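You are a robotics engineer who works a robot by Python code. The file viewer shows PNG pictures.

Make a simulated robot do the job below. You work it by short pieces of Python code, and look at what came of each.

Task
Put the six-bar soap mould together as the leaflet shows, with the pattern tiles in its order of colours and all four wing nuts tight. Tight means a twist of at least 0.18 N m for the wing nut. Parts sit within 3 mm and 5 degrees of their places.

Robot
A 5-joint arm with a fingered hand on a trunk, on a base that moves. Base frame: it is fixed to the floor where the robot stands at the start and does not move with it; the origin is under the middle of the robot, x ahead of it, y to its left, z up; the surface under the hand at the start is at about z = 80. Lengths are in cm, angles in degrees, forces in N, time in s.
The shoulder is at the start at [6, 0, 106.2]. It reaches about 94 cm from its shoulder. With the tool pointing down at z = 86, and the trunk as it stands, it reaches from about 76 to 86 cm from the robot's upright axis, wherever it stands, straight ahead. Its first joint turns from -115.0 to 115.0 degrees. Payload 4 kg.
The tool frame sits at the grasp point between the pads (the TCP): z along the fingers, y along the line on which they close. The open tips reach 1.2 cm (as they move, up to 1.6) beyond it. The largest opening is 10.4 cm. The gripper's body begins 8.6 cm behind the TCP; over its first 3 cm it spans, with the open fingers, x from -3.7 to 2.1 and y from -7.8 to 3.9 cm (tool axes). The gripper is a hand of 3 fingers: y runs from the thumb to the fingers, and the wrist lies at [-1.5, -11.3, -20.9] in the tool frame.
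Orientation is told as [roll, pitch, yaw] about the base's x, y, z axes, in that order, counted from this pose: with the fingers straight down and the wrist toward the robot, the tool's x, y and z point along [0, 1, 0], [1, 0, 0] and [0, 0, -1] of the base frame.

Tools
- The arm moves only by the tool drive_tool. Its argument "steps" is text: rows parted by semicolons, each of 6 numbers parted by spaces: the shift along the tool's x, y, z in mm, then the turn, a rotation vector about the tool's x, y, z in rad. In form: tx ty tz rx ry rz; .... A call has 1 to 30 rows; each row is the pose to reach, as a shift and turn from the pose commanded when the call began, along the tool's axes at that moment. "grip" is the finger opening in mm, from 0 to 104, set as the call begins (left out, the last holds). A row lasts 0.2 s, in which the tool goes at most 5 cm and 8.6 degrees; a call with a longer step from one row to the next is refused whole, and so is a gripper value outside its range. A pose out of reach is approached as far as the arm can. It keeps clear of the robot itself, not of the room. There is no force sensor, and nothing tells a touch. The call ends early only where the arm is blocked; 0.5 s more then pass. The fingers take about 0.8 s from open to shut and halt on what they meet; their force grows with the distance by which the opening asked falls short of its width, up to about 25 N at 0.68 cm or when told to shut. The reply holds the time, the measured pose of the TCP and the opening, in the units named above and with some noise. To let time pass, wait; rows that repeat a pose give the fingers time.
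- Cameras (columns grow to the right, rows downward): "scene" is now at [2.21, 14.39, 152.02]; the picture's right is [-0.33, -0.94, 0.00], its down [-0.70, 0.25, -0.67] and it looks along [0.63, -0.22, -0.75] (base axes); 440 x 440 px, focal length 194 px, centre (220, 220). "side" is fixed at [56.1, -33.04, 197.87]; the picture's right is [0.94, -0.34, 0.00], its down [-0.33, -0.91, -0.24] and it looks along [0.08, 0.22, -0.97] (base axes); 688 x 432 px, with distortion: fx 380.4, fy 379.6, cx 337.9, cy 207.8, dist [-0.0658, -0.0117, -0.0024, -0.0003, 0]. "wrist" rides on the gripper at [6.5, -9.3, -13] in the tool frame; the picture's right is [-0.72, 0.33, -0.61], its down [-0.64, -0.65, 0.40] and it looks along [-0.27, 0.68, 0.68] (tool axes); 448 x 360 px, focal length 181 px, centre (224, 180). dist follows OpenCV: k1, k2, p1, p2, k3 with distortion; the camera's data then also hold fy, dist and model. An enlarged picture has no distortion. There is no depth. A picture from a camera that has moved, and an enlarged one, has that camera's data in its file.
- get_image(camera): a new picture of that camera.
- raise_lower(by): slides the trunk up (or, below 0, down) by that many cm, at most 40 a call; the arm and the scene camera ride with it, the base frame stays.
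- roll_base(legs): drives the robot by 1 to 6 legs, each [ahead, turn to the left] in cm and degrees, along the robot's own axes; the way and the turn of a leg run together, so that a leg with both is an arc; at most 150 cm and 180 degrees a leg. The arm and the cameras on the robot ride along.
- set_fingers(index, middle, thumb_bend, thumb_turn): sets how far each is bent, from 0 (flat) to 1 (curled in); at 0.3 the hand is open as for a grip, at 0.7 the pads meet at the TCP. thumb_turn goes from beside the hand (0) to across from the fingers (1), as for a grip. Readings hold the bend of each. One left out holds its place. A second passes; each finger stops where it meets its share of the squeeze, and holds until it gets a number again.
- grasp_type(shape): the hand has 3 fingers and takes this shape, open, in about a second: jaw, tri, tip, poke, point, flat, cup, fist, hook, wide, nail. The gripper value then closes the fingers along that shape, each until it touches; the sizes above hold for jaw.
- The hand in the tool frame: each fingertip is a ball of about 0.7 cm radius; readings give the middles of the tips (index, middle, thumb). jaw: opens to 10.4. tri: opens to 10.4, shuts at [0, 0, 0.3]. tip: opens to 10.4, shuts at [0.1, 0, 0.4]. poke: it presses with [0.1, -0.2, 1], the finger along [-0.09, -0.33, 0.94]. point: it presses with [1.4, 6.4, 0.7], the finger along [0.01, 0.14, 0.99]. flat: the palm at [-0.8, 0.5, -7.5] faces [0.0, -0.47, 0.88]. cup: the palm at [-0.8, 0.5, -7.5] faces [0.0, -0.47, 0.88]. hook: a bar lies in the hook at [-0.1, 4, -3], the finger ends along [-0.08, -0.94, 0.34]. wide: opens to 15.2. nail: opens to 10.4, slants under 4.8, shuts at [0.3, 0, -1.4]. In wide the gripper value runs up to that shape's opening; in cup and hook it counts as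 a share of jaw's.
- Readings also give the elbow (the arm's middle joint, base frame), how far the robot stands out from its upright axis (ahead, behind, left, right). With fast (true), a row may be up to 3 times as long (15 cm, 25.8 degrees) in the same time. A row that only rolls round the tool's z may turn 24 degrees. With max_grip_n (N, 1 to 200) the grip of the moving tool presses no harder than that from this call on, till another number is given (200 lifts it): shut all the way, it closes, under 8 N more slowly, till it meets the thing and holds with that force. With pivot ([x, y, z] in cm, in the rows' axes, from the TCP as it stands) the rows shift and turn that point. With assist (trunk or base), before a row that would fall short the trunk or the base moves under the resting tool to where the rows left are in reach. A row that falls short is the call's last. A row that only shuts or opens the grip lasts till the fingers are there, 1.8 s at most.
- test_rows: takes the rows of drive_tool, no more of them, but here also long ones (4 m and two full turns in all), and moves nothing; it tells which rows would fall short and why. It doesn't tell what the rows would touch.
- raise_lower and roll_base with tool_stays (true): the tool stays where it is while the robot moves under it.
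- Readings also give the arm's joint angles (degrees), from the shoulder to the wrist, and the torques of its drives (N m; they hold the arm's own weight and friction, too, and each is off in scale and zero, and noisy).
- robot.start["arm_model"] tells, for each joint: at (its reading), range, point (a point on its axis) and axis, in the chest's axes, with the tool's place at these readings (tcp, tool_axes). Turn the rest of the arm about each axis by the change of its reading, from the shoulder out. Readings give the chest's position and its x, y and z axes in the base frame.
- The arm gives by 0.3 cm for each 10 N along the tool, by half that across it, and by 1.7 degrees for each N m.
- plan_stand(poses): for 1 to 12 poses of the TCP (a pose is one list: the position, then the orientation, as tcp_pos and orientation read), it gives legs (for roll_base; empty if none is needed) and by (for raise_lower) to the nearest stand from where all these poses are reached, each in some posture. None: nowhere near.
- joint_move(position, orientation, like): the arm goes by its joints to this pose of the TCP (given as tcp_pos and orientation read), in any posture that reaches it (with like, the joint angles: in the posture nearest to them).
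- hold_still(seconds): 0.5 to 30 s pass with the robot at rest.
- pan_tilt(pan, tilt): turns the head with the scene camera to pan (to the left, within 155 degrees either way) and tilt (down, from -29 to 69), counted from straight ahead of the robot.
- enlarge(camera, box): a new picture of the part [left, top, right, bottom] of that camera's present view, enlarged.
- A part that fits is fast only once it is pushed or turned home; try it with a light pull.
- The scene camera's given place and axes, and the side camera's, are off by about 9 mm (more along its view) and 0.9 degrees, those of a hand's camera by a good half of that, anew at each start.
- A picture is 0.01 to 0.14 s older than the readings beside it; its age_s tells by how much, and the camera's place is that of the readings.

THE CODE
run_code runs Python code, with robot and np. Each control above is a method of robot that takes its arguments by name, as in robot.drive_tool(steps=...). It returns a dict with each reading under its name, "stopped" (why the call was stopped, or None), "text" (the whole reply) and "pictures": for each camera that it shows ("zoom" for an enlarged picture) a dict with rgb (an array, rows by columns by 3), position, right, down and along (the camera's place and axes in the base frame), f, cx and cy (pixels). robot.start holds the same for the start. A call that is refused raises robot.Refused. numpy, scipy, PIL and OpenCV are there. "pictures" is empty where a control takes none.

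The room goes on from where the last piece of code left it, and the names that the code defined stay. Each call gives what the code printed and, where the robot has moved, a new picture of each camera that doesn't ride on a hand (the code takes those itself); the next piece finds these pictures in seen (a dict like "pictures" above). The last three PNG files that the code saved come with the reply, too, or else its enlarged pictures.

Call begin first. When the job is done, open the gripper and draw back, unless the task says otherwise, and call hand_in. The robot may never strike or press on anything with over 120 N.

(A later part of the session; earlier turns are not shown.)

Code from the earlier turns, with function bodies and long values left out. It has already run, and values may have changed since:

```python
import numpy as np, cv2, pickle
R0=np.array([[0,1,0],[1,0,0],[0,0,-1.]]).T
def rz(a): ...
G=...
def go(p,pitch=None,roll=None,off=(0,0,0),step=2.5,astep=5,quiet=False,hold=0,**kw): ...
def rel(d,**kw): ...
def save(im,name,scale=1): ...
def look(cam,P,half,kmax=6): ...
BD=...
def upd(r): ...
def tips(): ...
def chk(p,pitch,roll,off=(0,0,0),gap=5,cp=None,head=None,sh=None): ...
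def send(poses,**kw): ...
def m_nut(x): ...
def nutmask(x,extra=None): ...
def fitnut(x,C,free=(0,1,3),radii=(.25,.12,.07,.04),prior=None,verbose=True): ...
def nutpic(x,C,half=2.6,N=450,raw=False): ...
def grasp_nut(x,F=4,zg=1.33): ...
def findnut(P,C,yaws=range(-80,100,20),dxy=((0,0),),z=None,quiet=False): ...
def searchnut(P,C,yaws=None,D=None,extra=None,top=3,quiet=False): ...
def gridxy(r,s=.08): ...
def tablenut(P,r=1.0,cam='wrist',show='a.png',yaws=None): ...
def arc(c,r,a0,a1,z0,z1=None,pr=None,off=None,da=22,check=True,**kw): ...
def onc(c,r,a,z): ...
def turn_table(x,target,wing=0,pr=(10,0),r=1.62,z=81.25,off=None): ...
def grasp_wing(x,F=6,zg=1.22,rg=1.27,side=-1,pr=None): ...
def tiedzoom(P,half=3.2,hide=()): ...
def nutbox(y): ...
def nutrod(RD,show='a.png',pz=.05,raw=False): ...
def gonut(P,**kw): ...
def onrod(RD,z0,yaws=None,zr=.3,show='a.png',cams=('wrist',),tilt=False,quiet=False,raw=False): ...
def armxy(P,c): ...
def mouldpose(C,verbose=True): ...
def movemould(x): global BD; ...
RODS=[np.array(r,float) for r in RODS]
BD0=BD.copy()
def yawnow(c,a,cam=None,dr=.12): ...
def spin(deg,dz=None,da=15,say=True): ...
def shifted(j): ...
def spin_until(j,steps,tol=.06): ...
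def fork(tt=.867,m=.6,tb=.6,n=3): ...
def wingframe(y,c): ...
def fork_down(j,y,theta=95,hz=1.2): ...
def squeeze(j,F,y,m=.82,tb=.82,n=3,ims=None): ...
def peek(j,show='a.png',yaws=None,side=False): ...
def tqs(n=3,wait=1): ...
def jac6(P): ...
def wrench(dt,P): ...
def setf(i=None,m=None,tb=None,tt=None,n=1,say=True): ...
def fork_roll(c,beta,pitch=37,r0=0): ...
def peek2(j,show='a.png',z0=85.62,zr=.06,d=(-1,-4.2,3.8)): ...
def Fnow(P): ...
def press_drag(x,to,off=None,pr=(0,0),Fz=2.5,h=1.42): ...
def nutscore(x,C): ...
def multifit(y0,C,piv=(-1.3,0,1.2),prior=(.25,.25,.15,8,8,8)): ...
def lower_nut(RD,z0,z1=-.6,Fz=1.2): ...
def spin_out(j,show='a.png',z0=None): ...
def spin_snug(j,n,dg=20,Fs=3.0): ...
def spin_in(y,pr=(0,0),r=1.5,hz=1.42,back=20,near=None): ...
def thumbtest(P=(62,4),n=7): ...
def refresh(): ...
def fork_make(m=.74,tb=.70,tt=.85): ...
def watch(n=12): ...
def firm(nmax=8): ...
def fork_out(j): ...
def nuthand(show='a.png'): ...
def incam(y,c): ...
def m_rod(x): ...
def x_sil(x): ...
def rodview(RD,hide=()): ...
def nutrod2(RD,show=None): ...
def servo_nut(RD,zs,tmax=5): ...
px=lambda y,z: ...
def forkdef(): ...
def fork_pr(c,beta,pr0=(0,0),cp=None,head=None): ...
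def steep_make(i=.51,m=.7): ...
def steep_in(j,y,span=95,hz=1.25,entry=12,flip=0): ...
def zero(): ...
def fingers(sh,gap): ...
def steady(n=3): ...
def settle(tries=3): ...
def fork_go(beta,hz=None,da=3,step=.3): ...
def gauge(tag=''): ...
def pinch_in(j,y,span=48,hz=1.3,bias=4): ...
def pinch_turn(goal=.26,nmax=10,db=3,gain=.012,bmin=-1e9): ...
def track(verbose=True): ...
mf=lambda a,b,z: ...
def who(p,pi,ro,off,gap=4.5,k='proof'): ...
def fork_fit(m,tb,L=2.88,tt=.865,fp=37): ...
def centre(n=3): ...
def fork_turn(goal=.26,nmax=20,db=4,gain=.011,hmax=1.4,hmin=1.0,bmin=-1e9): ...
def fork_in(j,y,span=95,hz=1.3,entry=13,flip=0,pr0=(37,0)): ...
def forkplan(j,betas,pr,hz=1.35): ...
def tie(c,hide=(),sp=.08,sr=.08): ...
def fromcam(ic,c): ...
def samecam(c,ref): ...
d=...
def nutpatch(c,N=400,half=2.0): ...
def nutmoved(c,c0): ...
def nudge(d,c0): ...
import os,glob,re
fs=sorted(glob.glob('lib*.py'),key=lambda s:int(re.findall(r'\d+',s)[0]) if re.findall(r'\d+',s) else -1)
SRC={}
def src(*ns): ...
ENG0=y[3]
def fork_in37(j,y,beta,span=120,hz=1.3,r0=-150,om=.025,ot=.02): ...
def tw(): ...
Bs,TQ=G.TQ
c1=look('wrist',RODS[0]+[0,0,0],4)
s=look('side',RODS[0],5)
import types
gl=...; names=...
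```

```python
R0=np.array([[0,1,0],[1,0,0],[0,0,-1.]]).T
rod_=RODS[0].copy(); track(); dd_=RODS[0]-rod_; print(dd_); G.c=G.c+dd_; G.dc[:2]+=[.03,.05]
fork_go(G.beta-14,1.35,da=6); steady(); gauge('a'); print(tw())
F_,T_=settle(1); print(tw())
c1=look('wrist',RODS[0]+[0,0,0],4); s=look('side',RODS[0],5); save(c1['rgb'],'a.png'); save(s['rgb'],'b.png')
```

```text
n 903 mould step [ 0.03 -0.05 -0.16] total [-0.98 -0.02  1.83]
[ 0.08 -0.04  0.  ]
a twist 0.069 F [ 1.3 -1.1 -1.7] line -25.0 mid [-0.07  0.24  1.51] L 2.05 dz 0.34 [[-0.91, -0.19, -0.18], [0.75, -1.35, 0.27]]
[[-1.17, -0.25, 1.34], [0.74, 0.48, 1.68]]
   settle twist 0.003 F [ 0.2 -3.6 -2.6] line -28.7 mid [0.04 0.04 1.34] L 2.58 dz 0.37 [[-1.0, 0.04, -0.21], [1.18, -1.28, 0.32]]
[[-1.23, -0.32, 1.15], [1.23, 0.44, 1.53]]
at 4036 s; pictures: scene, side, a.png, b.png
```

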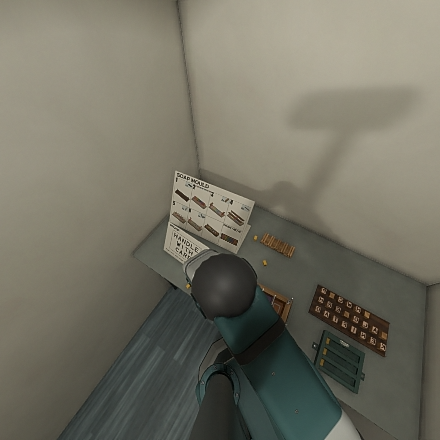

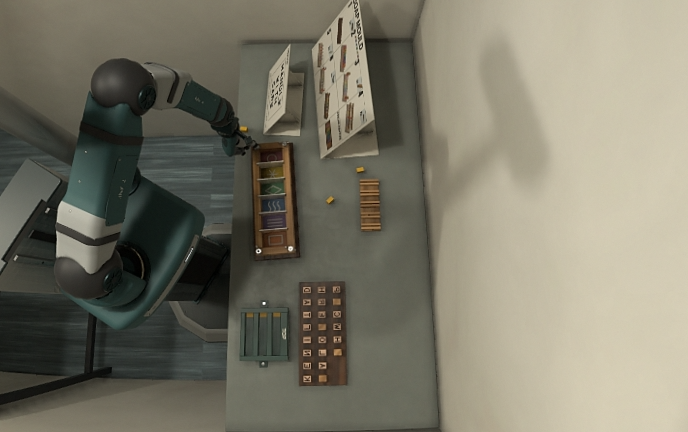

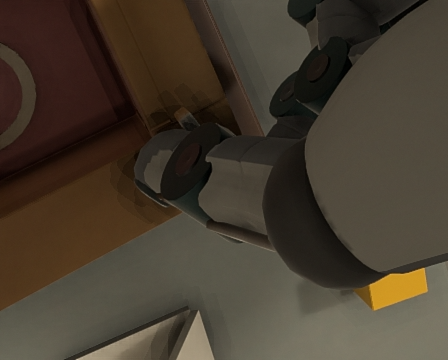

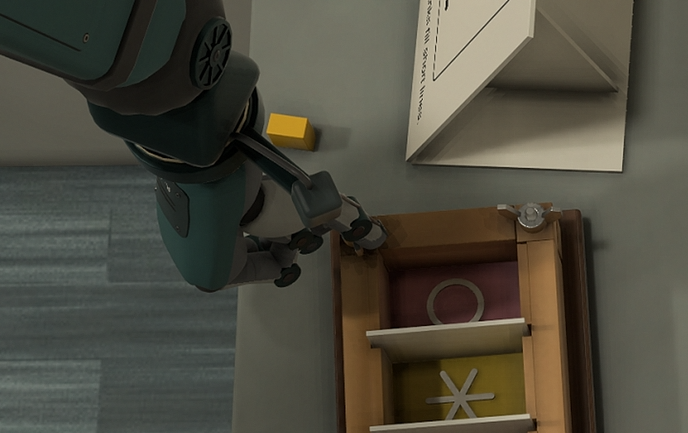

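```python
fork_go(G.beta-10,1.35,da=6); steady(); gauge('a'); print(tw())
r_=fork_turn(.26,nmax=5,db=6,bmin=238)
print(tw(),shifted(0))
c1=look('wrist',RODS[0]+[0,0,0],4); s=look('side',RODS[0],5); save(c1['rgb'],'a.png'); save(s['rgb'],'b.png')
```

```text
a twist 0.099 F [ 0.  -0.1  2.3] line -50.1 mid [ 0.33 -0.26  1.65] L 3.24 dz -0.33 [[-1.0, -0.67, -0.7], [2.03, -1.38, 0.25]]
[[-1.19, 0.18, 1.82], [2.03, -0.06, 1.48]]
start twist 0.106 F [-0.3 -0.3  2.8] line -50.1 mid [ 0.33 -0.28  1.63] L 3.24 dz -0.33 [[-1.0, -0.67, -0.7], [2.03, -1.38, 0.25]]
316.0 twist 0.098 F [-0.2  0.2  1.9] line -49.9 mid [ 0.19 -0.06  1.63] L 2.99 dz -0.14 [[-1.01, -0.46, -0.7], [1.66, -1.45, 0.22]]
   settle twist 0.003 F [-0.  -0.2  0.3] line -24.7 mid [0.54 0.48 1.69] L 3.11 dz 0.95 [[-1.14, -0.11, -0.37], [0.77, -2.64, 0.35]]
   settle twist 0.061 F [-2.2 -5.1 -4.2] line -39.7 mid [0.15 0.33 1.34] L 2.53 dz 0.13 [[-0.91, 0.05, -0.29], [1.12, -1.24, 0.52]]
316.0 twist 0.058 F [-2.2 -5.1 -4.3] line -39.7 mid [0.13 0.32 1.34] L 2.53 dz 0.13 [[-0.91, 0.05, -0.29], [1.12, -1.24, 0.52]]
pushing one way
[[-1.4, 0.18, 1.28], [1.12, 0.45, 1.41]] [0.12 0.09]
at 4055 s; pictures: scene, side, a.png, b.png
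```

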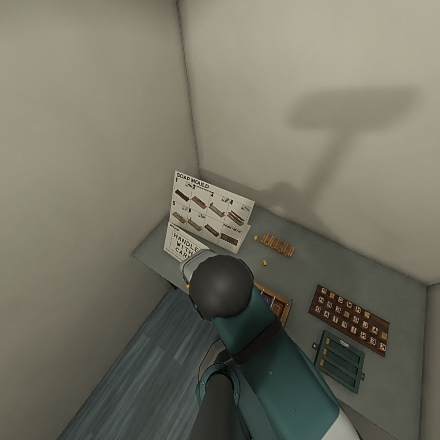

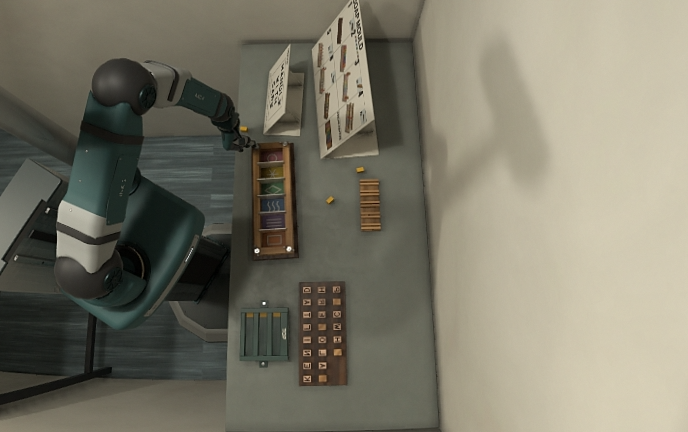

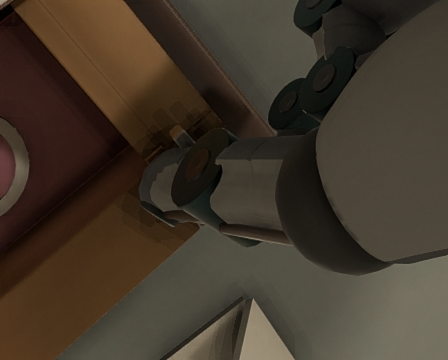

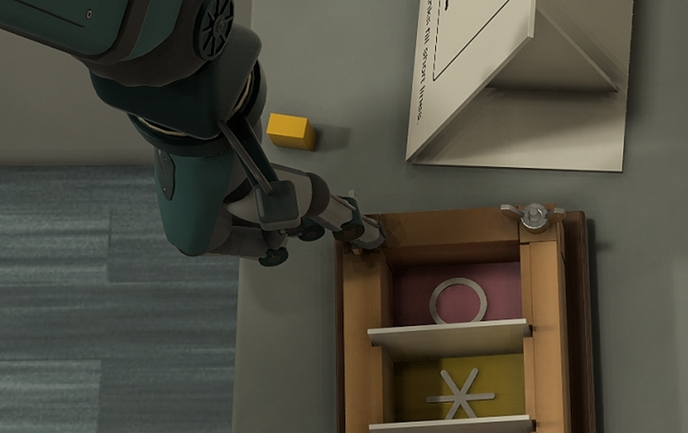

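```python
rod_=RODS[0].copy(); track(); dd_=RODS[0]-rod_; print(dd_); G.c=G.c+dd_
print(G.dc)
for k in range(3):
    F_,T_=gauge('b')
    if np.linalg.norm(F_)<2.5: break
    G.dc-=np.clip(F_*.018,-.1,.1); fork_go(G.beta); print(steady())
print(G.dc,tw(),G.r['bend'])
c1=look('wrist',RODS[0]+[0,0,0],4); s=look('side',RODS[0],5); save(c1['rgb'],'a.png'); save(s['rgb'],'b.png')
```

```text
n 902 mould step [-0.14  0.02 -1.15] total [-1.11  0.    0.68]
[0.19 0.13 0.  ]
[ 0.05  0.11 -0.12]
b twist 0.052 F [-2.3 -5.1 -4.1] line -39.7 mid [-0.07  0.19  1.34] L 2.53 dz 0.13 [[-0.91, 0.05, -0.29], [1.12, -1.24, 0.52]]
False
b twist 0.104 F [-0.4 -6.8  0.5] line -60.6 mid [0.05 0.26 1.5 ] L 3.05 dz -0.49 [[-1.17, -0.43, -0.52], [1.76, -0.8, 0.37]]
True
b twist 0.131 F [ 0.4 -5.   0.7] line -60.6 mid [0.07 0.23 1.44] L 3.05 dz -0.49 [[-1.17, -0.43, -0.52], [1.76, -0.8, 0.37]]
True
[ 0.09  0.39 -0.07] [[-1.61, 0.59, 1.74], [1.35, -0.13, 1.26]] [1.0, 0.75, 0.79, 0.87]
at 4064 s; pictures: scene, side, a.png, b.png
```

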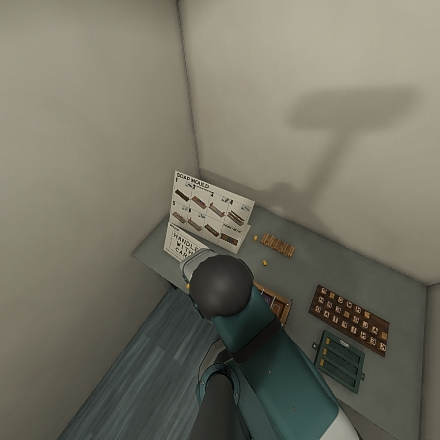

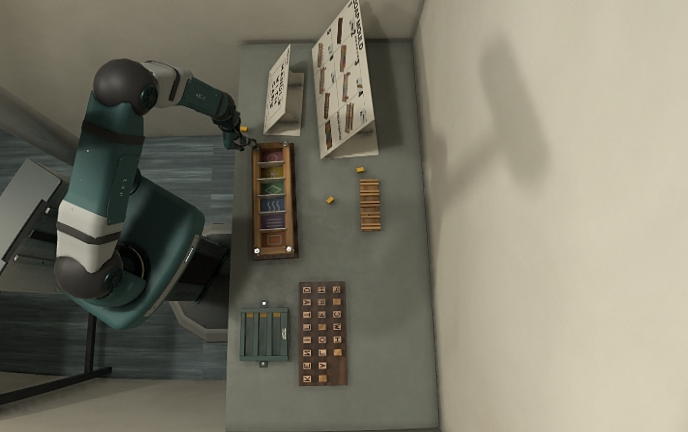

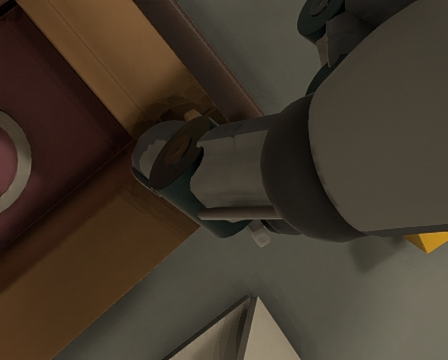

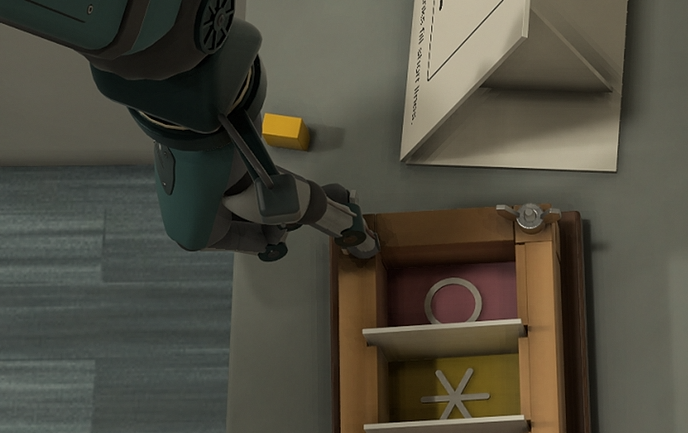

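```python
open('lib95.py','w').write('''
def fork_on(n,db=4,gain=.014,goal=.27,hmax=1.55):
    F,T=gauge('start')
    for k in range(n):
        T_=tips()[G.fi]-G.c; H=T_[:,2]; f=np.hypot(*F[:2])
        if np.hypot(*T_.mean(0)[:2])>.8 or H.max()>1.95 or T<.04 or T>goal: print('stop'); return
        G.dc[:2]-=np.clip(F[:2]*gain,-.1,.1); G.dc[2]-=np.clip(min(H.max()-hmax,H.min()-.95)*.5,-.07,.09)
        fork_go(G.beta-(db if f<3.5 else db/2)); st=steady(); F,T=gauge('%.0f%s'%(G.beta,'' if st else '*'))
''')
exec(open('lib95.py').read())
fork_on(5)
print(G.dc,tw(),G.r['bend'],shifted(0))
c1=look('wrist',RODS[0]+[0,0,0],4); s=look('side',RODS[0],5); save(c1['rgb'],'a.png'); save(s['rgb'],'b.png')
```

```text
start twist 0.140 F [-0.4 -2.7  0.2] line -61.4 mid [0.07 0.23 1.51] L 3.08 dz -0.46 [[-1.17, -0.43, -0.52], [1.8, -0.79, 0.33]]
312 twist 0.132 F [-1.8 -2.9 -1.7] line -62.4 mid [0.06 0.12 1.48] L 2.81 dz -0.37 [[-0.92, -0.43, -0.54], [1.75, -0.9, 0.29]]
308 twist 0.152 F [-1.  -1.8 -2.4] line -68.1 mid [0.06 0.27 1.53] L 2.91 dz -0.54 [[-1.04, -0.58, -0.64], [1.75, -0.9, 0.29]]
304 twist 0.151 F [-1.  -2.1 -2.3] line -72.3 mid [0.03 0.17 1.46] L 2.91 dz -0.54 [[-1.04, -0.58, -0.64], [1.75, -0.9, 0.29]]
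300 twist 0.183 F [-0.6 -0.  -2.7] line -75.1 mid [0.1  0.19 1.53] L 2.99 dz -0.53 [[-0.98, -0.62, -0.7], [1.87, -1.01, 0.27]]
296 twist 0.185 F [-0.9 -0.5 -4.4] line -77.2 mid [0.06 0.23 1.4 ] L 3.11 dz -0.57 [[-1.06, -0.54, -0.82], [1.87, -1.01, 0.27]]
[ 0.15  0.52 -0.49] [[-1.47, 0.98, 1.69], [1.22, -0.58, 1.11]] [1.0, 0.76, 0.78, 0.87] [0.08 0.01]
at 4079 s; pictures: scene, side, a.png, b.png
```

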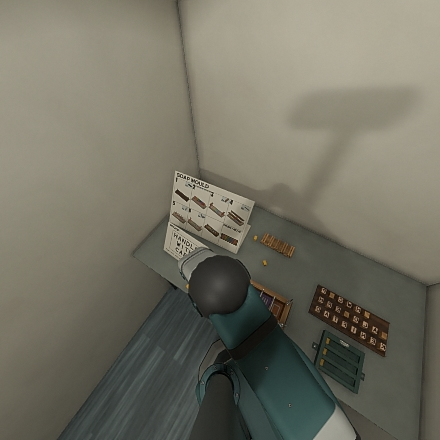

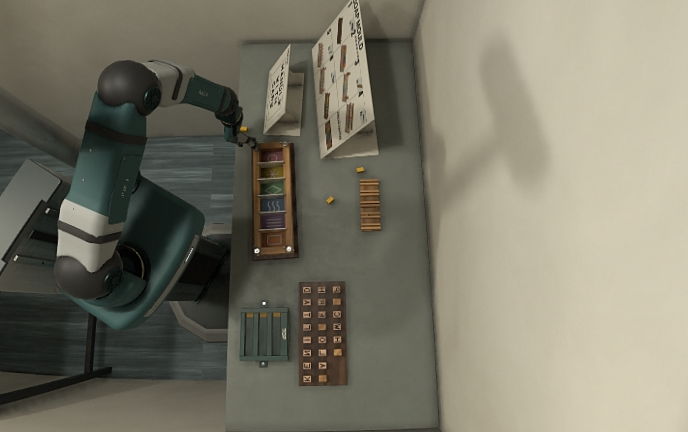

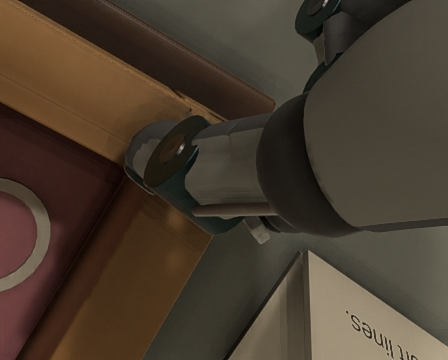

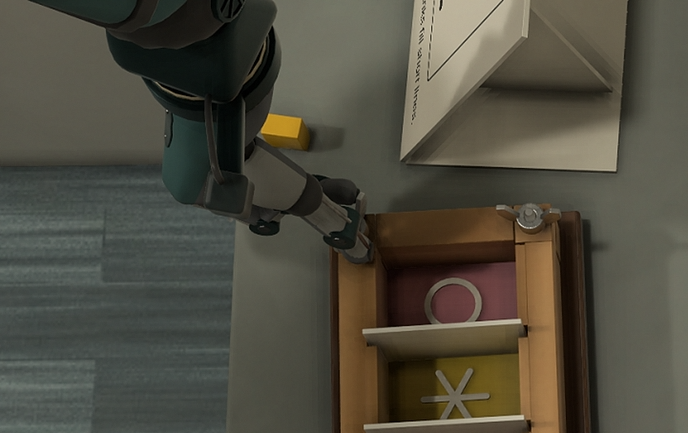

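```python
fork_on(6,hmax=1.72)
print(G.dc,tw(),G.r['bend'],shifted(0))
c1=look('wrist',RODS[0]+[0,0,0],4); s=look('side',RODS[0],5); save(c1['rgb'],'a.png'); save(s['rgb'],'b.png')
```

```text
start twist 0.182 F [-0.9 -0.6 -4.5] line -77.2 mid [0.06 0.23 1.4 ] L 3.11 dz -0.57 [[-1.06, -0.54, -0.82], [1.87, -1.01, 0.27]]
292 twist 0.185 F [-1.4 -1.3 -3.4] line -81.6 mid [0.16 0.3  1.37] L 3.09 dz -0.56 [[-1.06, -0.57, -0.65], [1.86, -1.02, 0.4]]
288 twist 0.191 F [-2.5 -1.1 -3.8] line -83.2 mid [0.17 0.22 1.35] L 3.04 dz -0.70 [[-0.98, -0.58, -0.82], [1.86, -1.02, 0.4]]
284 twist 0.213 F [-2.3 -0.7 -3.4] line -87.5 mid [0.19 0.3  1.34] L 3.04 dz -0.70 [[-0.98, -0.58, -0.82], [1.86, -1.02, 0.4]]
280 twist 0.225 F [-1.5 -0.8 -2.8] line -91.6 mid [0.21 0.27 1.33] L 3.04 dz -0.69 [[-0.98, -0.58, -0.82], [1.86, -1.02, 0.4]]
276 twist 0.249 F [-2.2  0.9 -1. ] line -94.0 mid [0.2  0.27 1.44] L 3.13 dz -0.59 [[-0.98, -0.58, -0.82], [1.92, -1.16, 0.37]]
272* twist 0.208 F [-2.3  1.5 -1.5] line -98.0 mid [0.15 0.15 1.04] L 3.23 dz -0.04 [[-1.01, -0.22, -0.36], [1.97, -1.18, 0.42]]
[ 0.3   0.57 -0.39] [[-1.03, 1.47, 1.05], [1.0, -1.04, 1.02]] [1.0, 0.75, 0.76, 0.87] [0.06 0.01]
at 4097 s; pictures: scene, side, a.png, b.png
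```

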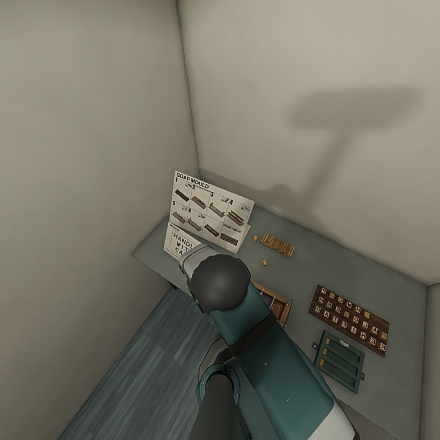

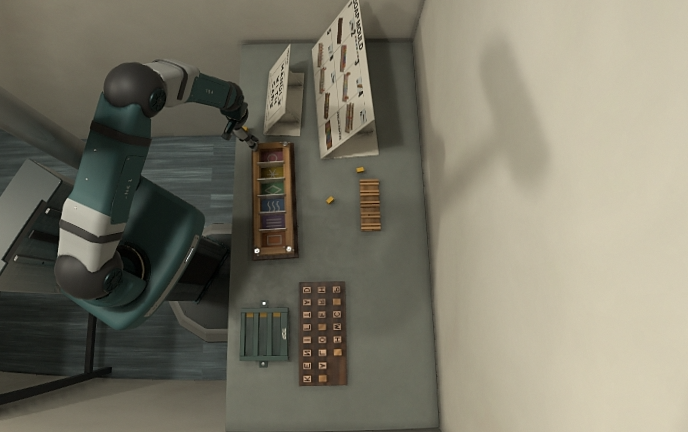

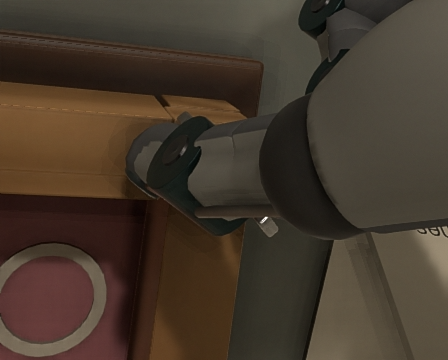

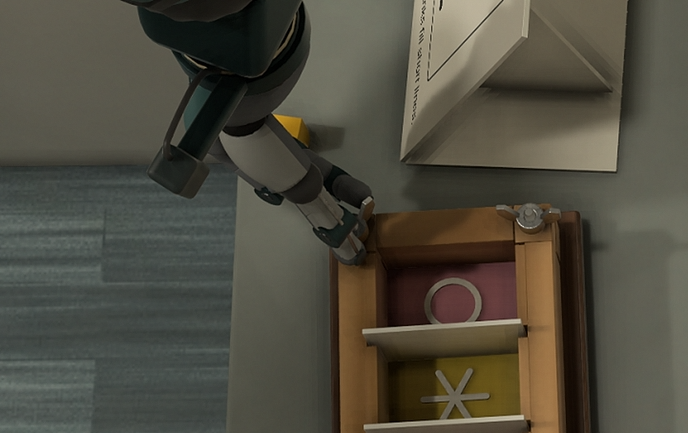

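```python
upd(robot.set_fingers(middle=.725,thumb_bend=.66,thumb_turn=.88)); 
fork_go(G.beta+6,G.hz+.3); gauge('rel'); print(tw())
fork_go(G.beta,3.5); G.zero=None; G.minclear=.3
rel([-1,-1,4],quiet=True)
go([37,29,95],0,0,quiet=True,astep=7)
y=peek2(0,z0=85.68,zr=.12,d=(-5,-4.2,4.5)); print(y, (ENG0-y[3])%180)
```

```text
rel twist 0.008 F [0.1 0.1 0.6] line -83.4 mid [0.23 0.34 1.08] L 2.97 dz 0.81 [[-0.94, 0.3, 0.1], [1.6, -1.42, 0.39]]
[[-1.29, 1.29, 0.67], [1.1, -0.48, 1.48]]
n 867 mould step [ 0.02 -0.   -0.11] total [-1.09  0.    0.57]
 tie wrist [-0.03  0.02  0.07 -0.02]
search: score 2.22, best other yaw 1.46
nut: foot over wall 0.02 yaw 47.4 off [-0.01  0.02] tilt  4108.7
[39.75 34.18 85.64 47.43  0.    0.  ] 92.86838662971324
at 4109 s; pictures: scene, side, a.png
```

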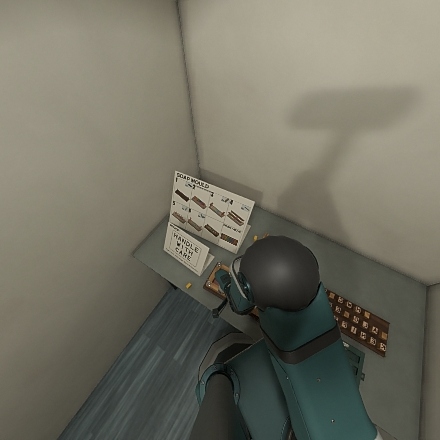

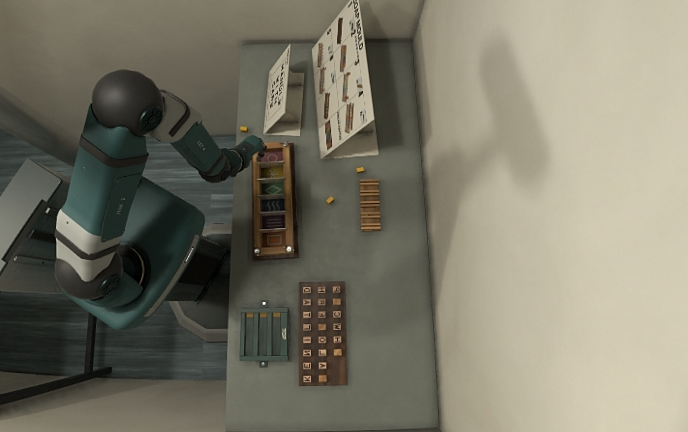

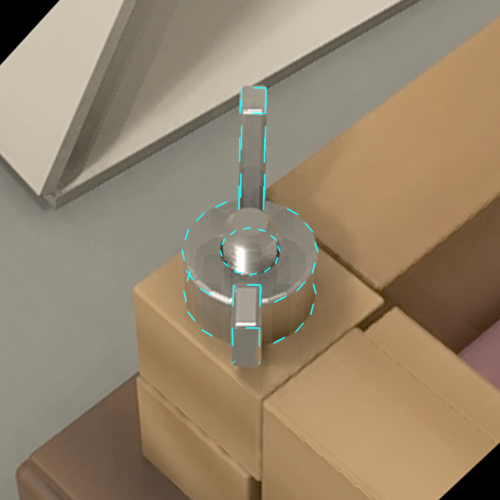

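```python
go([37,29,95],0,0,quiet=True)
fork_make(.705,.69,.93); G.p0=0; G.fp=None
print('L',np.linalg.norm(G.d))
forkplan(0,[285,275,265,255,245,235],(0,-30))
```

```text
[1.0, 0.7, 0.69, 0.97] [[0.45, -0.52, -5.67], [-1.15, 0.77, 0.43], [0.82, -1.14, 0.4]] d [ 1.97 -1.91 -0.03] dz 1.17
L 2.744066325729026
285 [  3.8 -95.4] dz -0.02 lean 50 q [-97.5  58.1 121.5 -32.8 -95.4] ok az 67.2 {'mould': 0.6, 'divs': 3.6}
275 [  7.3 -84.1] dz -0.03 lean 44 q [-97.1  56.7 119.1 -25.5 -84.1] ok az 66.9 {'mould': 0.6, 'divs': 3.9}
265 [  9.5 -73.3] dz -0.03 lean 38 q [-96.6  56.1 117.1 -20.7 -73.3] ok az 66.4 {'proof': 5.9, 'mould': 0.6, 'divs': 4.0}
255 [ 10.6 -62.8] dz -0.03 lean 33 q [-96.   55.7 115.6 -17.8 -62.8] ok az 65.8 {'proof': 5.8, 'mould': 0.6, 'divs': 4.1}
245 [ 10.9 -52.5] dz -0.04 lean 29 q [-95.3  55.6 114.7 -16.4 -52.5] ok az 65.1 {'proof': 5.7, 'mould': 0.6, 'divs': 4.3}
235 [ 10.6 -42.2] dz -0.03 lean 24 q [-94.5  55.5 114.4 -16.4 -42.2] ok az 64.3 {'proof': 5.5, 'mould': 0.6, 'divs': 4.5}
at 4117 s; pictures: scene, side
```

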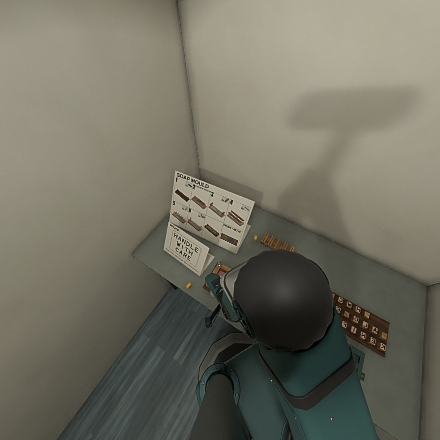

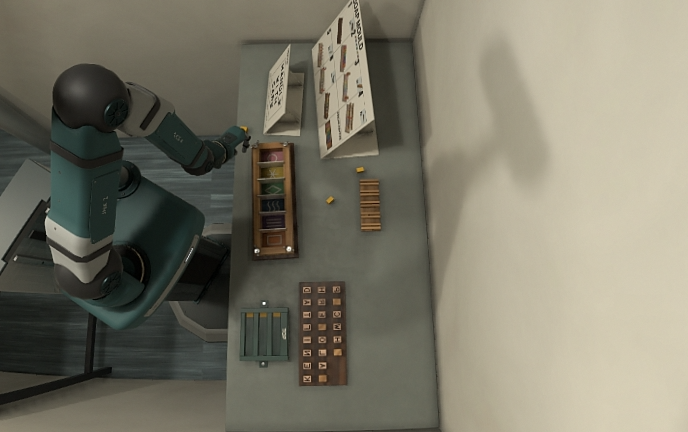

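```python
y=peek2(0,z0=85.68,zr=.12,d=(-5,-4.2,4.5))
ok=fork_in(0,y,span=54,hz=1.3,entry=10,flip=180,pr0=(9,-60)); print(ok)
c1=look('wrist',RODS[0]+[0,0,0],4); s=look('side',RODS[0],5); save(c1['rgb'],'a.png'); save(s['rgb'],'b.png')
```

```text
n 861 mould step [-0.    0.    0.01] total [-1.09  0.    0.57]
 tie wrist [-0.11  0.05  0.16  0.1 ]
search: score 2.07, best other yaw 1.47
nut: foot over wall 0.05 yaw 47.3 off [-0.01  0.01] tilt  4117.8
pitch, roll [ 11. -56.]
centred by [-0.02  0.01  0.02]
beta 276 [[0.92, 0.98, 2.5], [-0.91, -1.06, 2.47]]
down twist -0.013 F [-0.1 -1.5  0.1] line -85.9 mid [-0.16 -0.09  1.24] L 2.85 dz 0.02 [[-1.09, 0.9, 0.4], [0.96, -1.08, 0.28]]
[[0.8, 1.1, 1.23], [-1.15, -0.98, 1.25]]
True
at 4150 s; pictures: scene, side, a.png, b.png
```

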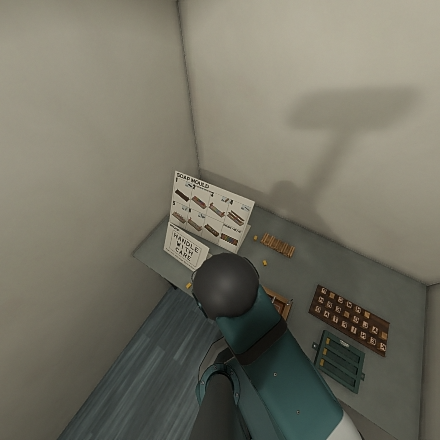

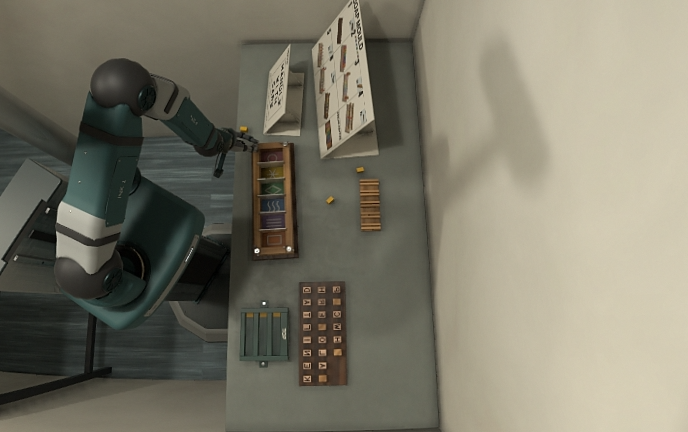

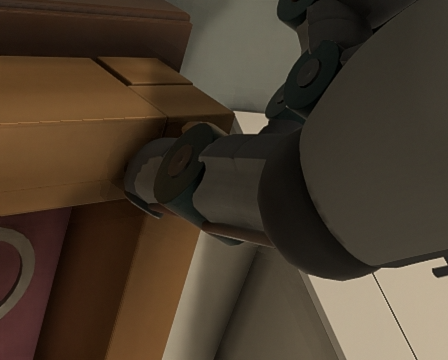

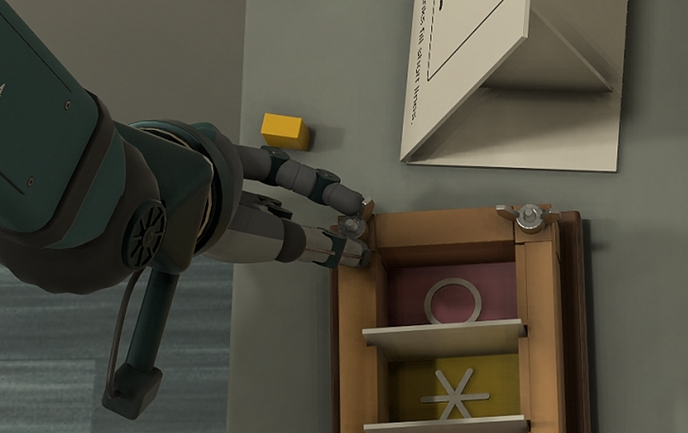

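```python
fork_go(G.beta-20,da=6); st=steady(); F_,T_=gauge('a%s'%st)
if not st or T_<.07: F_,T_=settle(2)
print(tw(),shifted(0))
c1=look('wrist',RODS[0]+[0,0,0],4); s=look('side',RODS[0],5); save(c1['rgb'],'a.png'); save(s['rgb'],'b.png')
```

```text
aTrue twist -0.033 F [3.1 0.1 0.2] line -135.9 mid [-0.71  0.21  1.09] L 2.81 dz -0.58 [[-1.16, 0.69, 0.31], [1.62, 0.11, -0.07]]
   settle twist -0.009 F [0.2 1.4 0.1] line -106.1 mid [ 0.   -0.01  1.32] L 2.53 dz -0.10 [[-1.13, 0.71, 0.42], [0.76, -0.98, 0.41]]
   settle twist -0.006 F [0.2 1.4 0.1] line -106.1 mid [ 0.   -0.01  1.32] L 2.53 dz -0.10 [[-1.13, 0.71, 0.42], [0.76, -0.98, 0.41]]
[[1.12, 0.56, 1.37], [-1.14, -0.58, 1.27]] [ 0.07 -0.15]
at 4165 s; pictures: scene, side, a.png, b.png
```

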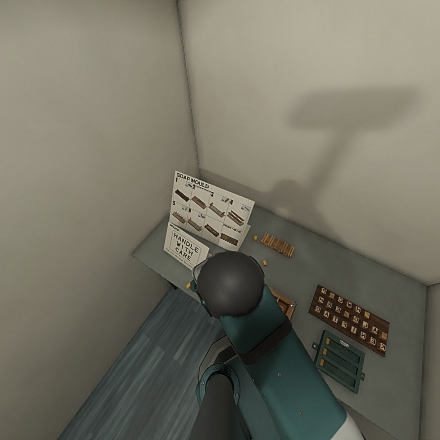

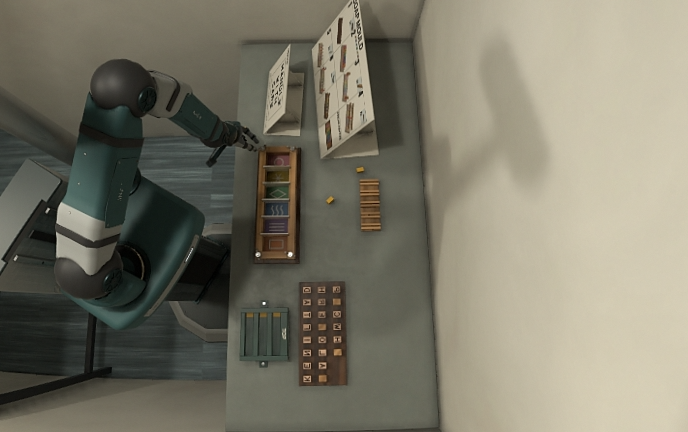

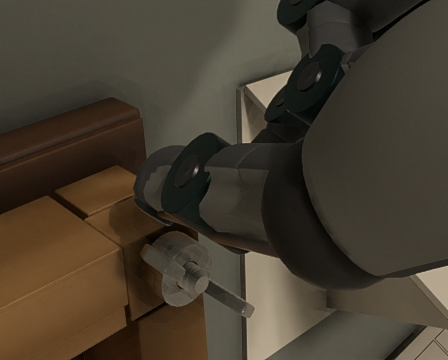

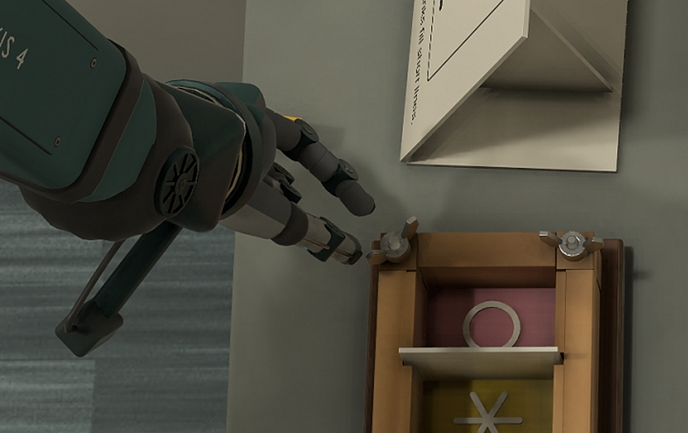

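```python
G.zero=None; rel([-.8,.3,1],step=.5,quiet=True); rel([-1,0,4],step=1,quiet=True); G.minclear=.3
track(guess=(1.3,-1.2,-2.8)); track()
go(RODS[0]+[-3,-4,8],0,0,quiet=True,astep=7)
y=peek2(0,z0=85.68,zr=.12,d=(-5,-4.2,4.5)); print(y,RODS)
tot=(BD[3]-BD0[3]); print('past engagement',(ENG0-2.03-(y[3]-tot))%180)
forkplan(0,[100,90,80,70,60,50],(60,130))
```

```text
n 923 mould step [ 1.34 -1.35 -3.28] total [ 0.24 -1.35 -2.71]
n 919 mould step [ 0.    0.   -0.02] total [ 0.25 -1.35 -2.72]
n 859 mould step [-0.    0.    0.04] total [ 0.24 -1.35 -2.68]
 tie wrist [-0.08 -0.1  -0.01  0.  ]
search: score 2.45, best other yaw 1.53
nut: foot over wall 0.00 yaw 42.6 off [ 0.   -0.02] tilt  4172.0
[42.04 33.08 85.62 42.61  0.    0.  ] [array([42.04, 33.1 , 86.94]), array([51.55, 32.93, 86.94]), array([41.67, -0.45, 86.94]), array([51.18, -0.57, 86.94])]
past engagement 92.97898351193763
100 [64.2 78.1] dz 0.30 lean 49 q [-84.4  72.6  70.9  63.7  78.1] ok az 54.2 {'proof': 1.0, 'mould': 0.5, 'divs': 2.4}
90 [61.8 89.1] dz 0.25 lean 44 q [-84.7  69.5  76.6  58.7  89.1] ok az 54.4 {'proof': 1.5, 'mould': 0.5, 'divs': 1.8}
80 [ 60.  100.3] dz 0.22 lean 39 q [-85.1  67.2  80.9  54.9 100.3] ok az 54.8 {'proof': 2.0, 'mould': 0.5, 'divs': 1.5}
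70 [ 58.9 111.7] dz 0.20 lean 34 q [-85.6  65.5  84.1  52.3 111.7] ok az 55.4 {'proof': 2.6, 'mould': 0.5, 'divs': 1.4}
60 [ 58.4 123.3] dz 0.19 lean 30 q [-86.4  64.4  86.2  50.8 123.3] ok az 56.1 {'proof': 3.1, 'mould': 0.5, 'divs': 1.5}
50 [ 58.5 135. ] dz 0.19 lean 26 q [-87.2  63.8  87.2  50.4 135. ] ok az 57.0 {'proof': 3.6, 'mould': 0.4, 'divs': 1.7}
at 4172 s; pictures: scene, side, a.png
```

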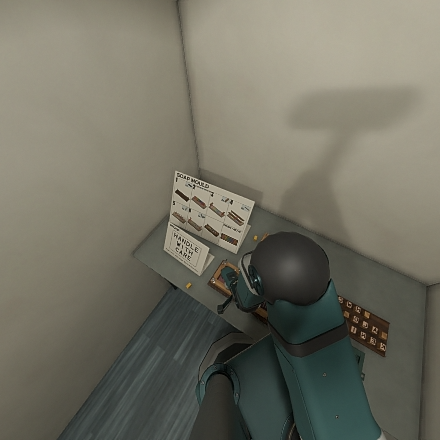

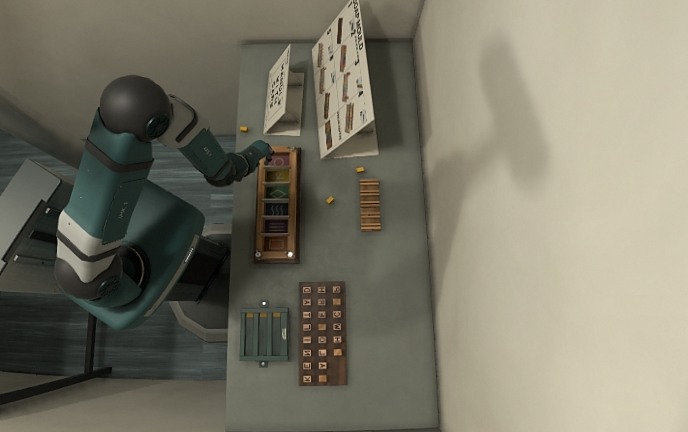

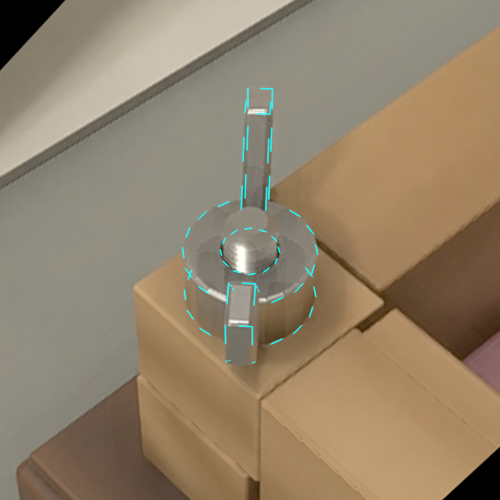

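```python
go(RODS[0]+[-3,-4,9],20,0,quiet=True)
G.fp=37; fork_make(.745,.68,.90)
L_=np.linalg.norm(G.d); b0=y[3]+180+np.degrees(np.arcsin(1.7/L_))+9; print(L_,b0)
cc_=np.r_[RODS[0][:2],85.62+1.3]; ro=-60
for b in np.linspace(b0,b0-48,5):
    ro=fork_roll(cc_,b,37,ro); print('%.0f roll %.1f'%(b,ro),end=' '); chk(cc_,37,ro,G.OF)
fork_in37(0,y,b0,span=48,r0=-50)
G.t0=tqs(); fork_go(G.beta,1.3); F_,T_=gauge('down'); print(tw())
Bs,TQ=G.TQ; G.zero=(Bs,TQ+(tqs(6) if np.linalg.norm(F_)<1.5 else G.t0)-TQ[-1]); G.hist=[]
c1=look('wrist',RODS[0]+[0,0,0],4); s=look('side',RODS[0],5); save(c1['rgb'],'a.png'); save(s['rgb'],'b.png')
```

```text
[1.0, 0.74, 0.69, 0.95] [[0.56, -0.55, -5.8], [-0.98, -0.08, -0.26], [1.23, -1.25, 0.31]] d [ 2.21 -1.17  0.57] dz 0.25
2.56474170239422 273.1259812100998
273 roll -89.0 q [-94.3  61.   95.8  23.2 -89. ] ok az 64.1 {'proof': 5.4, 'mould': 0.5, 'divs': 4.1}
261 roll -77.5 q [-93.8  61.7  93.9  24.4 -77.5] ok az 63.6 {'proof': 4.9, 'mould': 0.5, 'divs': 4.1}
249 roll -66.2 q [-93.1  62.3  92.2  25.5 -66.2] ok az 62.9 {'proof': 4.2, 'mould': 0.5, 'divs': 4.2}
237 roll -55.0 q [-92.3  62.8  90.8  26.4 -55. ] ok az 62.1 {'proof': 3.2, 'mould': 0.5, 'divs': 4.4}
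225 roll -43.9 q [-91.4  63.2  89.8  27.  -43.9] ok az 61.2 {'proof': 2.3, 'mould': 0.5, 'divs': 4.6}
roll -44
centred by [ 0.1   0.03 -0.05]
beta 273 roll -89.1 [[0.76, 0.93, 2.44], [-0.87, -1.03, 2.7]]
down twist 0.000 F [ 0.7 -1.2 -0.5] line -86.8 mid [ 0.03 -0.1   1.33] L 2.75 dz 0.07 [[-1.04, -0.17, -0.39], [1.34, -1.32, 0.39]]
[[0.83, 0.97, 1.29], [-0.92, -1.16, 1.37]]
at 4215 s; pictures: scene, side, a.png, b.png
```

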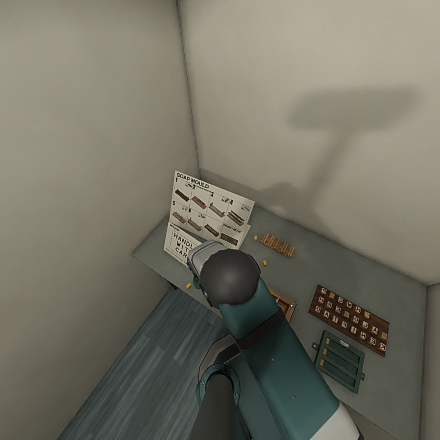

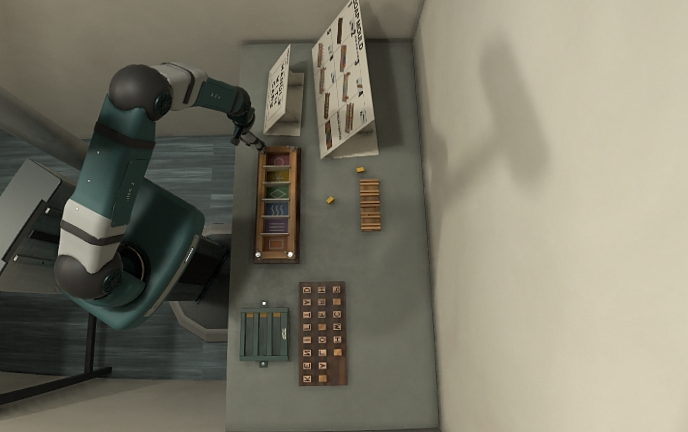

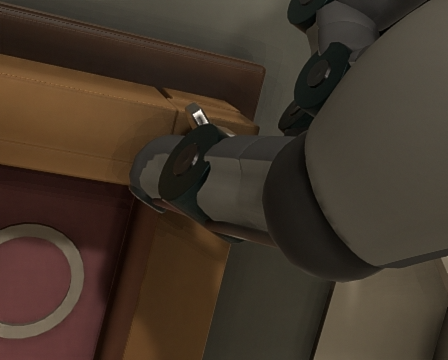

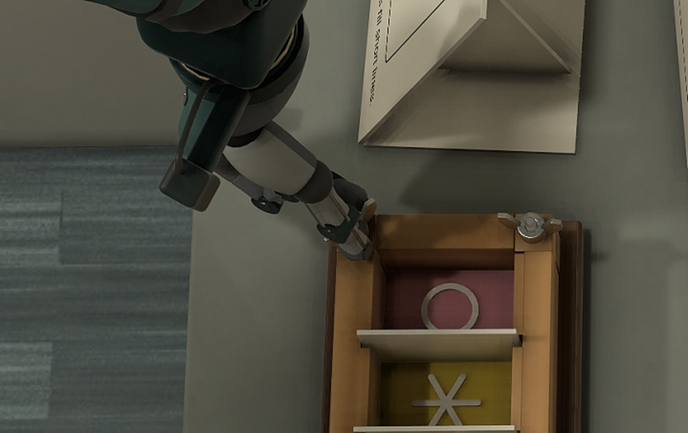

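```python
G.dc+=rz(y[3])@np.array([.2,.08,0]); fork_go(G.beta-9,da=5); st=steady(); F_,T_=gauge('a%s'%st); print(tw())
if np.hypot(*F_[:2])<3:
    fork_go(G.beta-11,da=6); st=steady(); F_,T_=gauge('b%s'%st); print(tw(),G.r['bend'],shifted(0))
c1=look('wrist',RODS[0]+[0,0,0],4); s=look('side',RODS[0],5); save(c1['rgb'],'a.png'); save(s['rgb'],'b.png')
```

```text
aTrue twist 0.029 F [-0.2 -0.5  0.4] line -99.2 mid [0.15 0.22 1.33] L 2.92 dz 0.07 [[-1.15, -0.12, -0.4], [1.46, -1.2, 0.33]]
[[1.41, 0.96, 1.3], [-0.88, -0.84, 1.37]]
bTrue twist 0.060 F [-0.1 -6.4 -2.4] line -103.1 mid [0.17 0.21 1.51] L 3.01 dz 0.63 [[-0.92, 0.04, -0.18], [1.59, -1.67, 0.31]]
[[1.51, 0.89, 1.2], [-0.98, -0.8, 1.82]] [1.0, 0.73, 0.67, 0.93] [ 0.02 -0.  ]
at 4221 s; pictures: scene, side, a.png, b.png
```

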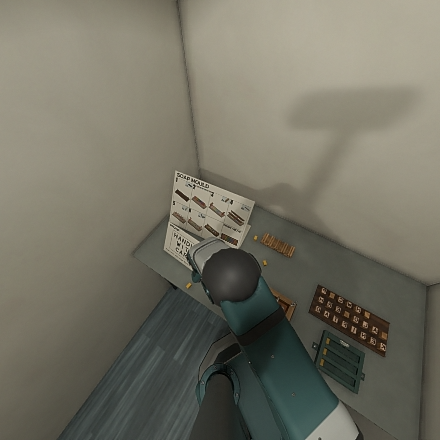

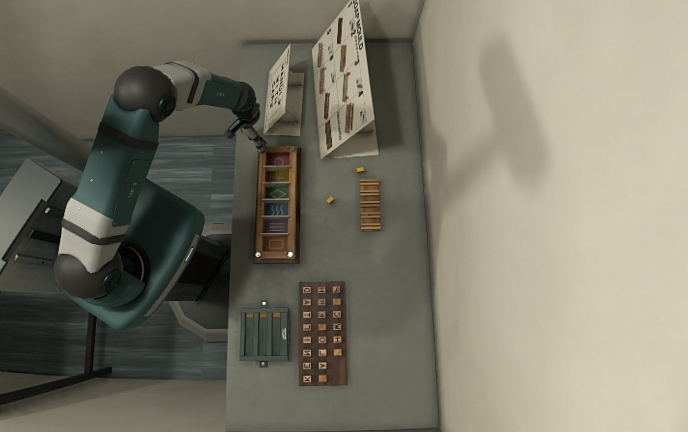

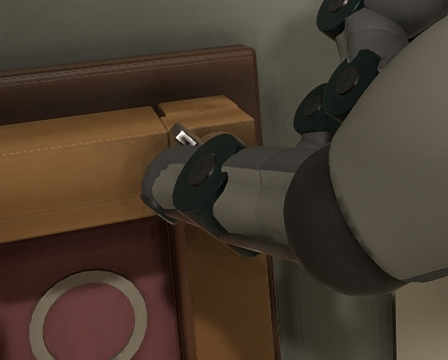

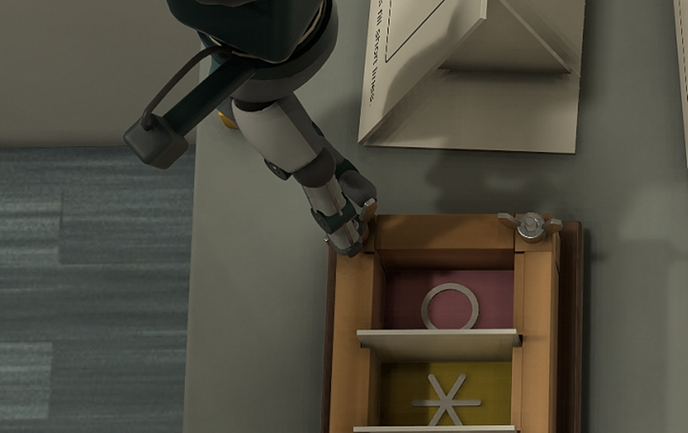

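```python
refresh()
for i in range(4):
    st=steady(); F_,T_=gauge('r%s'%st); print(tw(),G.r['bend'])
    if st: break
print(shifted(0))
c1=look('wrist',RODS[0]+[0,0,0],4); s=look('side',RODS[0],5); save(c1['rgb'],'a.png'); save(s['rgb'],'b.png')
```

```text
rFalse twist 0.152 F [ 3.2 -3.8 -0.5] line -104.5 mid [0.26 0.28 1.53] L 2.58 dz 0.14 [[-1.09, -0.29, -0.3], [1.1, -1.46, 0.41]]
[[1.47, 0.73, 1.46], [-0.7, -0.67, 1.6]] [1.0, 0.74, 0.69, 0.95]
rTrue twist 0.157 F [ 2.9 -3.8 -0.6] line -104.5 mid [0.26 0.3  1.51] L 2.58 dz 0.14 [[-1.09, -0.29, -0.3], [1.1, -1.46, 0.41]]
[[1.48, 0.74, 1.45], [-0.69, -0.66, 1.58]] [1.0, 0.74, 0.69, 0.95]
[ 0.08 -0.01]
at 4227 s; pictures: scene, side, a.png, b.png
```

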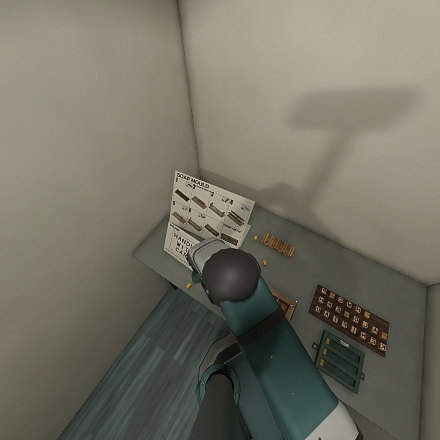

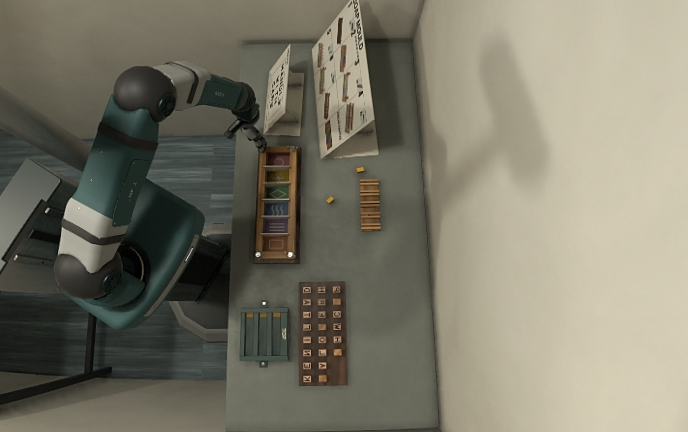

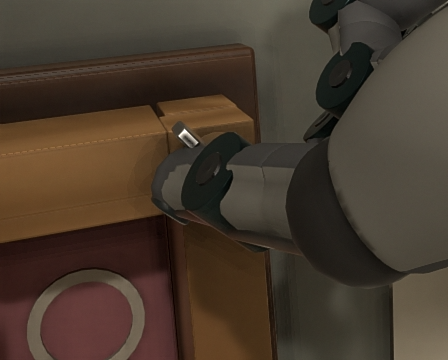

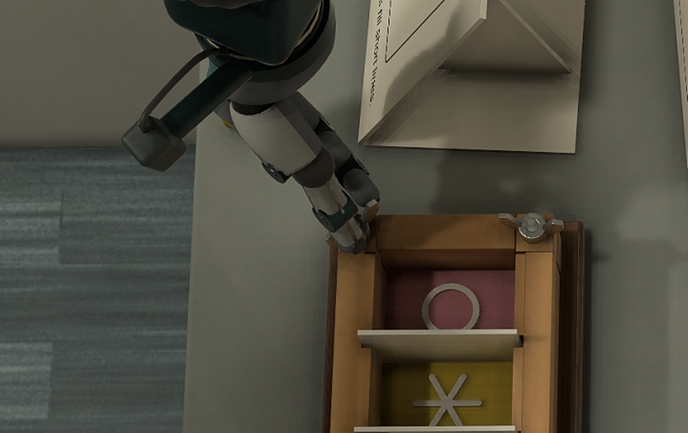

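```python
fork_on(5,db=4,goal=.29,hmax=1.55)
print(G.beta,G.dc,tw(),G.r['bend'],shifted(0))
c1=look('wrist',RODS[0]+[0,0,0],4); s=look('side',RODS[0],5); save(c1['rgb'],'a.png'); save(s['rgb'],'b.png')
```

```text
start twist 0.155 F [ 2.8 -3.8 -0.7] line -104.5 mid [0.26 0.3  1.51] L 2.58 dz 0.14 [[-1.09, -0.29, -0.3], [1.1, -1.46, 0.41]]
251 twist 0.173 F [ 2.5 -3.8 -1.9] line -107.6 mid [0.2  0.32 1.42] L 2.68 dz 0.14 [[-1.09, -0.29, -0.3], [1.21, -1.48, 0.42]]
249 twist 0.184 F [ 2.5 -3.5 -2.2] line -107.6 mid [0.16 0.31 1.45] L 2.73 dz 0.21 [[-1.09, -0.29, -0.3], [1.21, -1.58, 0.42]]
247 twist 0.180 F [ 1.4 -3.9 -0.8] line -109.5 mid [0.17 0.35 1.51] L 2.65 dz 0.28 [[-1.09, -0.29, -0.3], [1.14, -1.6, 0.34]]
245 twist 0.182 F [ 1.1 -3.2 -2.2] line -108.8 mid [0.27 0.23 1.36] L 2.74 dz 0.18 [[-1.14, -0.36, -0.28], [1.09, -1.73, 0.54]]
241 twist 0.169 F [-1.  -3.4 -1.6] line -113.1 mid [0.34 0.34 1.55] L 2.67 dz 0.28 [[-1.19, -0.38, -0.3], [0.99, -1.78, 0.41]]
241.12598121009978 [ 0.05  0.48 -0.03] [[1.69, 0.57, 1.4], [-0.74, -0.53, 1.69]] [1.0, 0.74, 0.7, 0.96] [ 0.08 -0.02]
at 4242 s; pictures: scene, side, a.png, b.png
```

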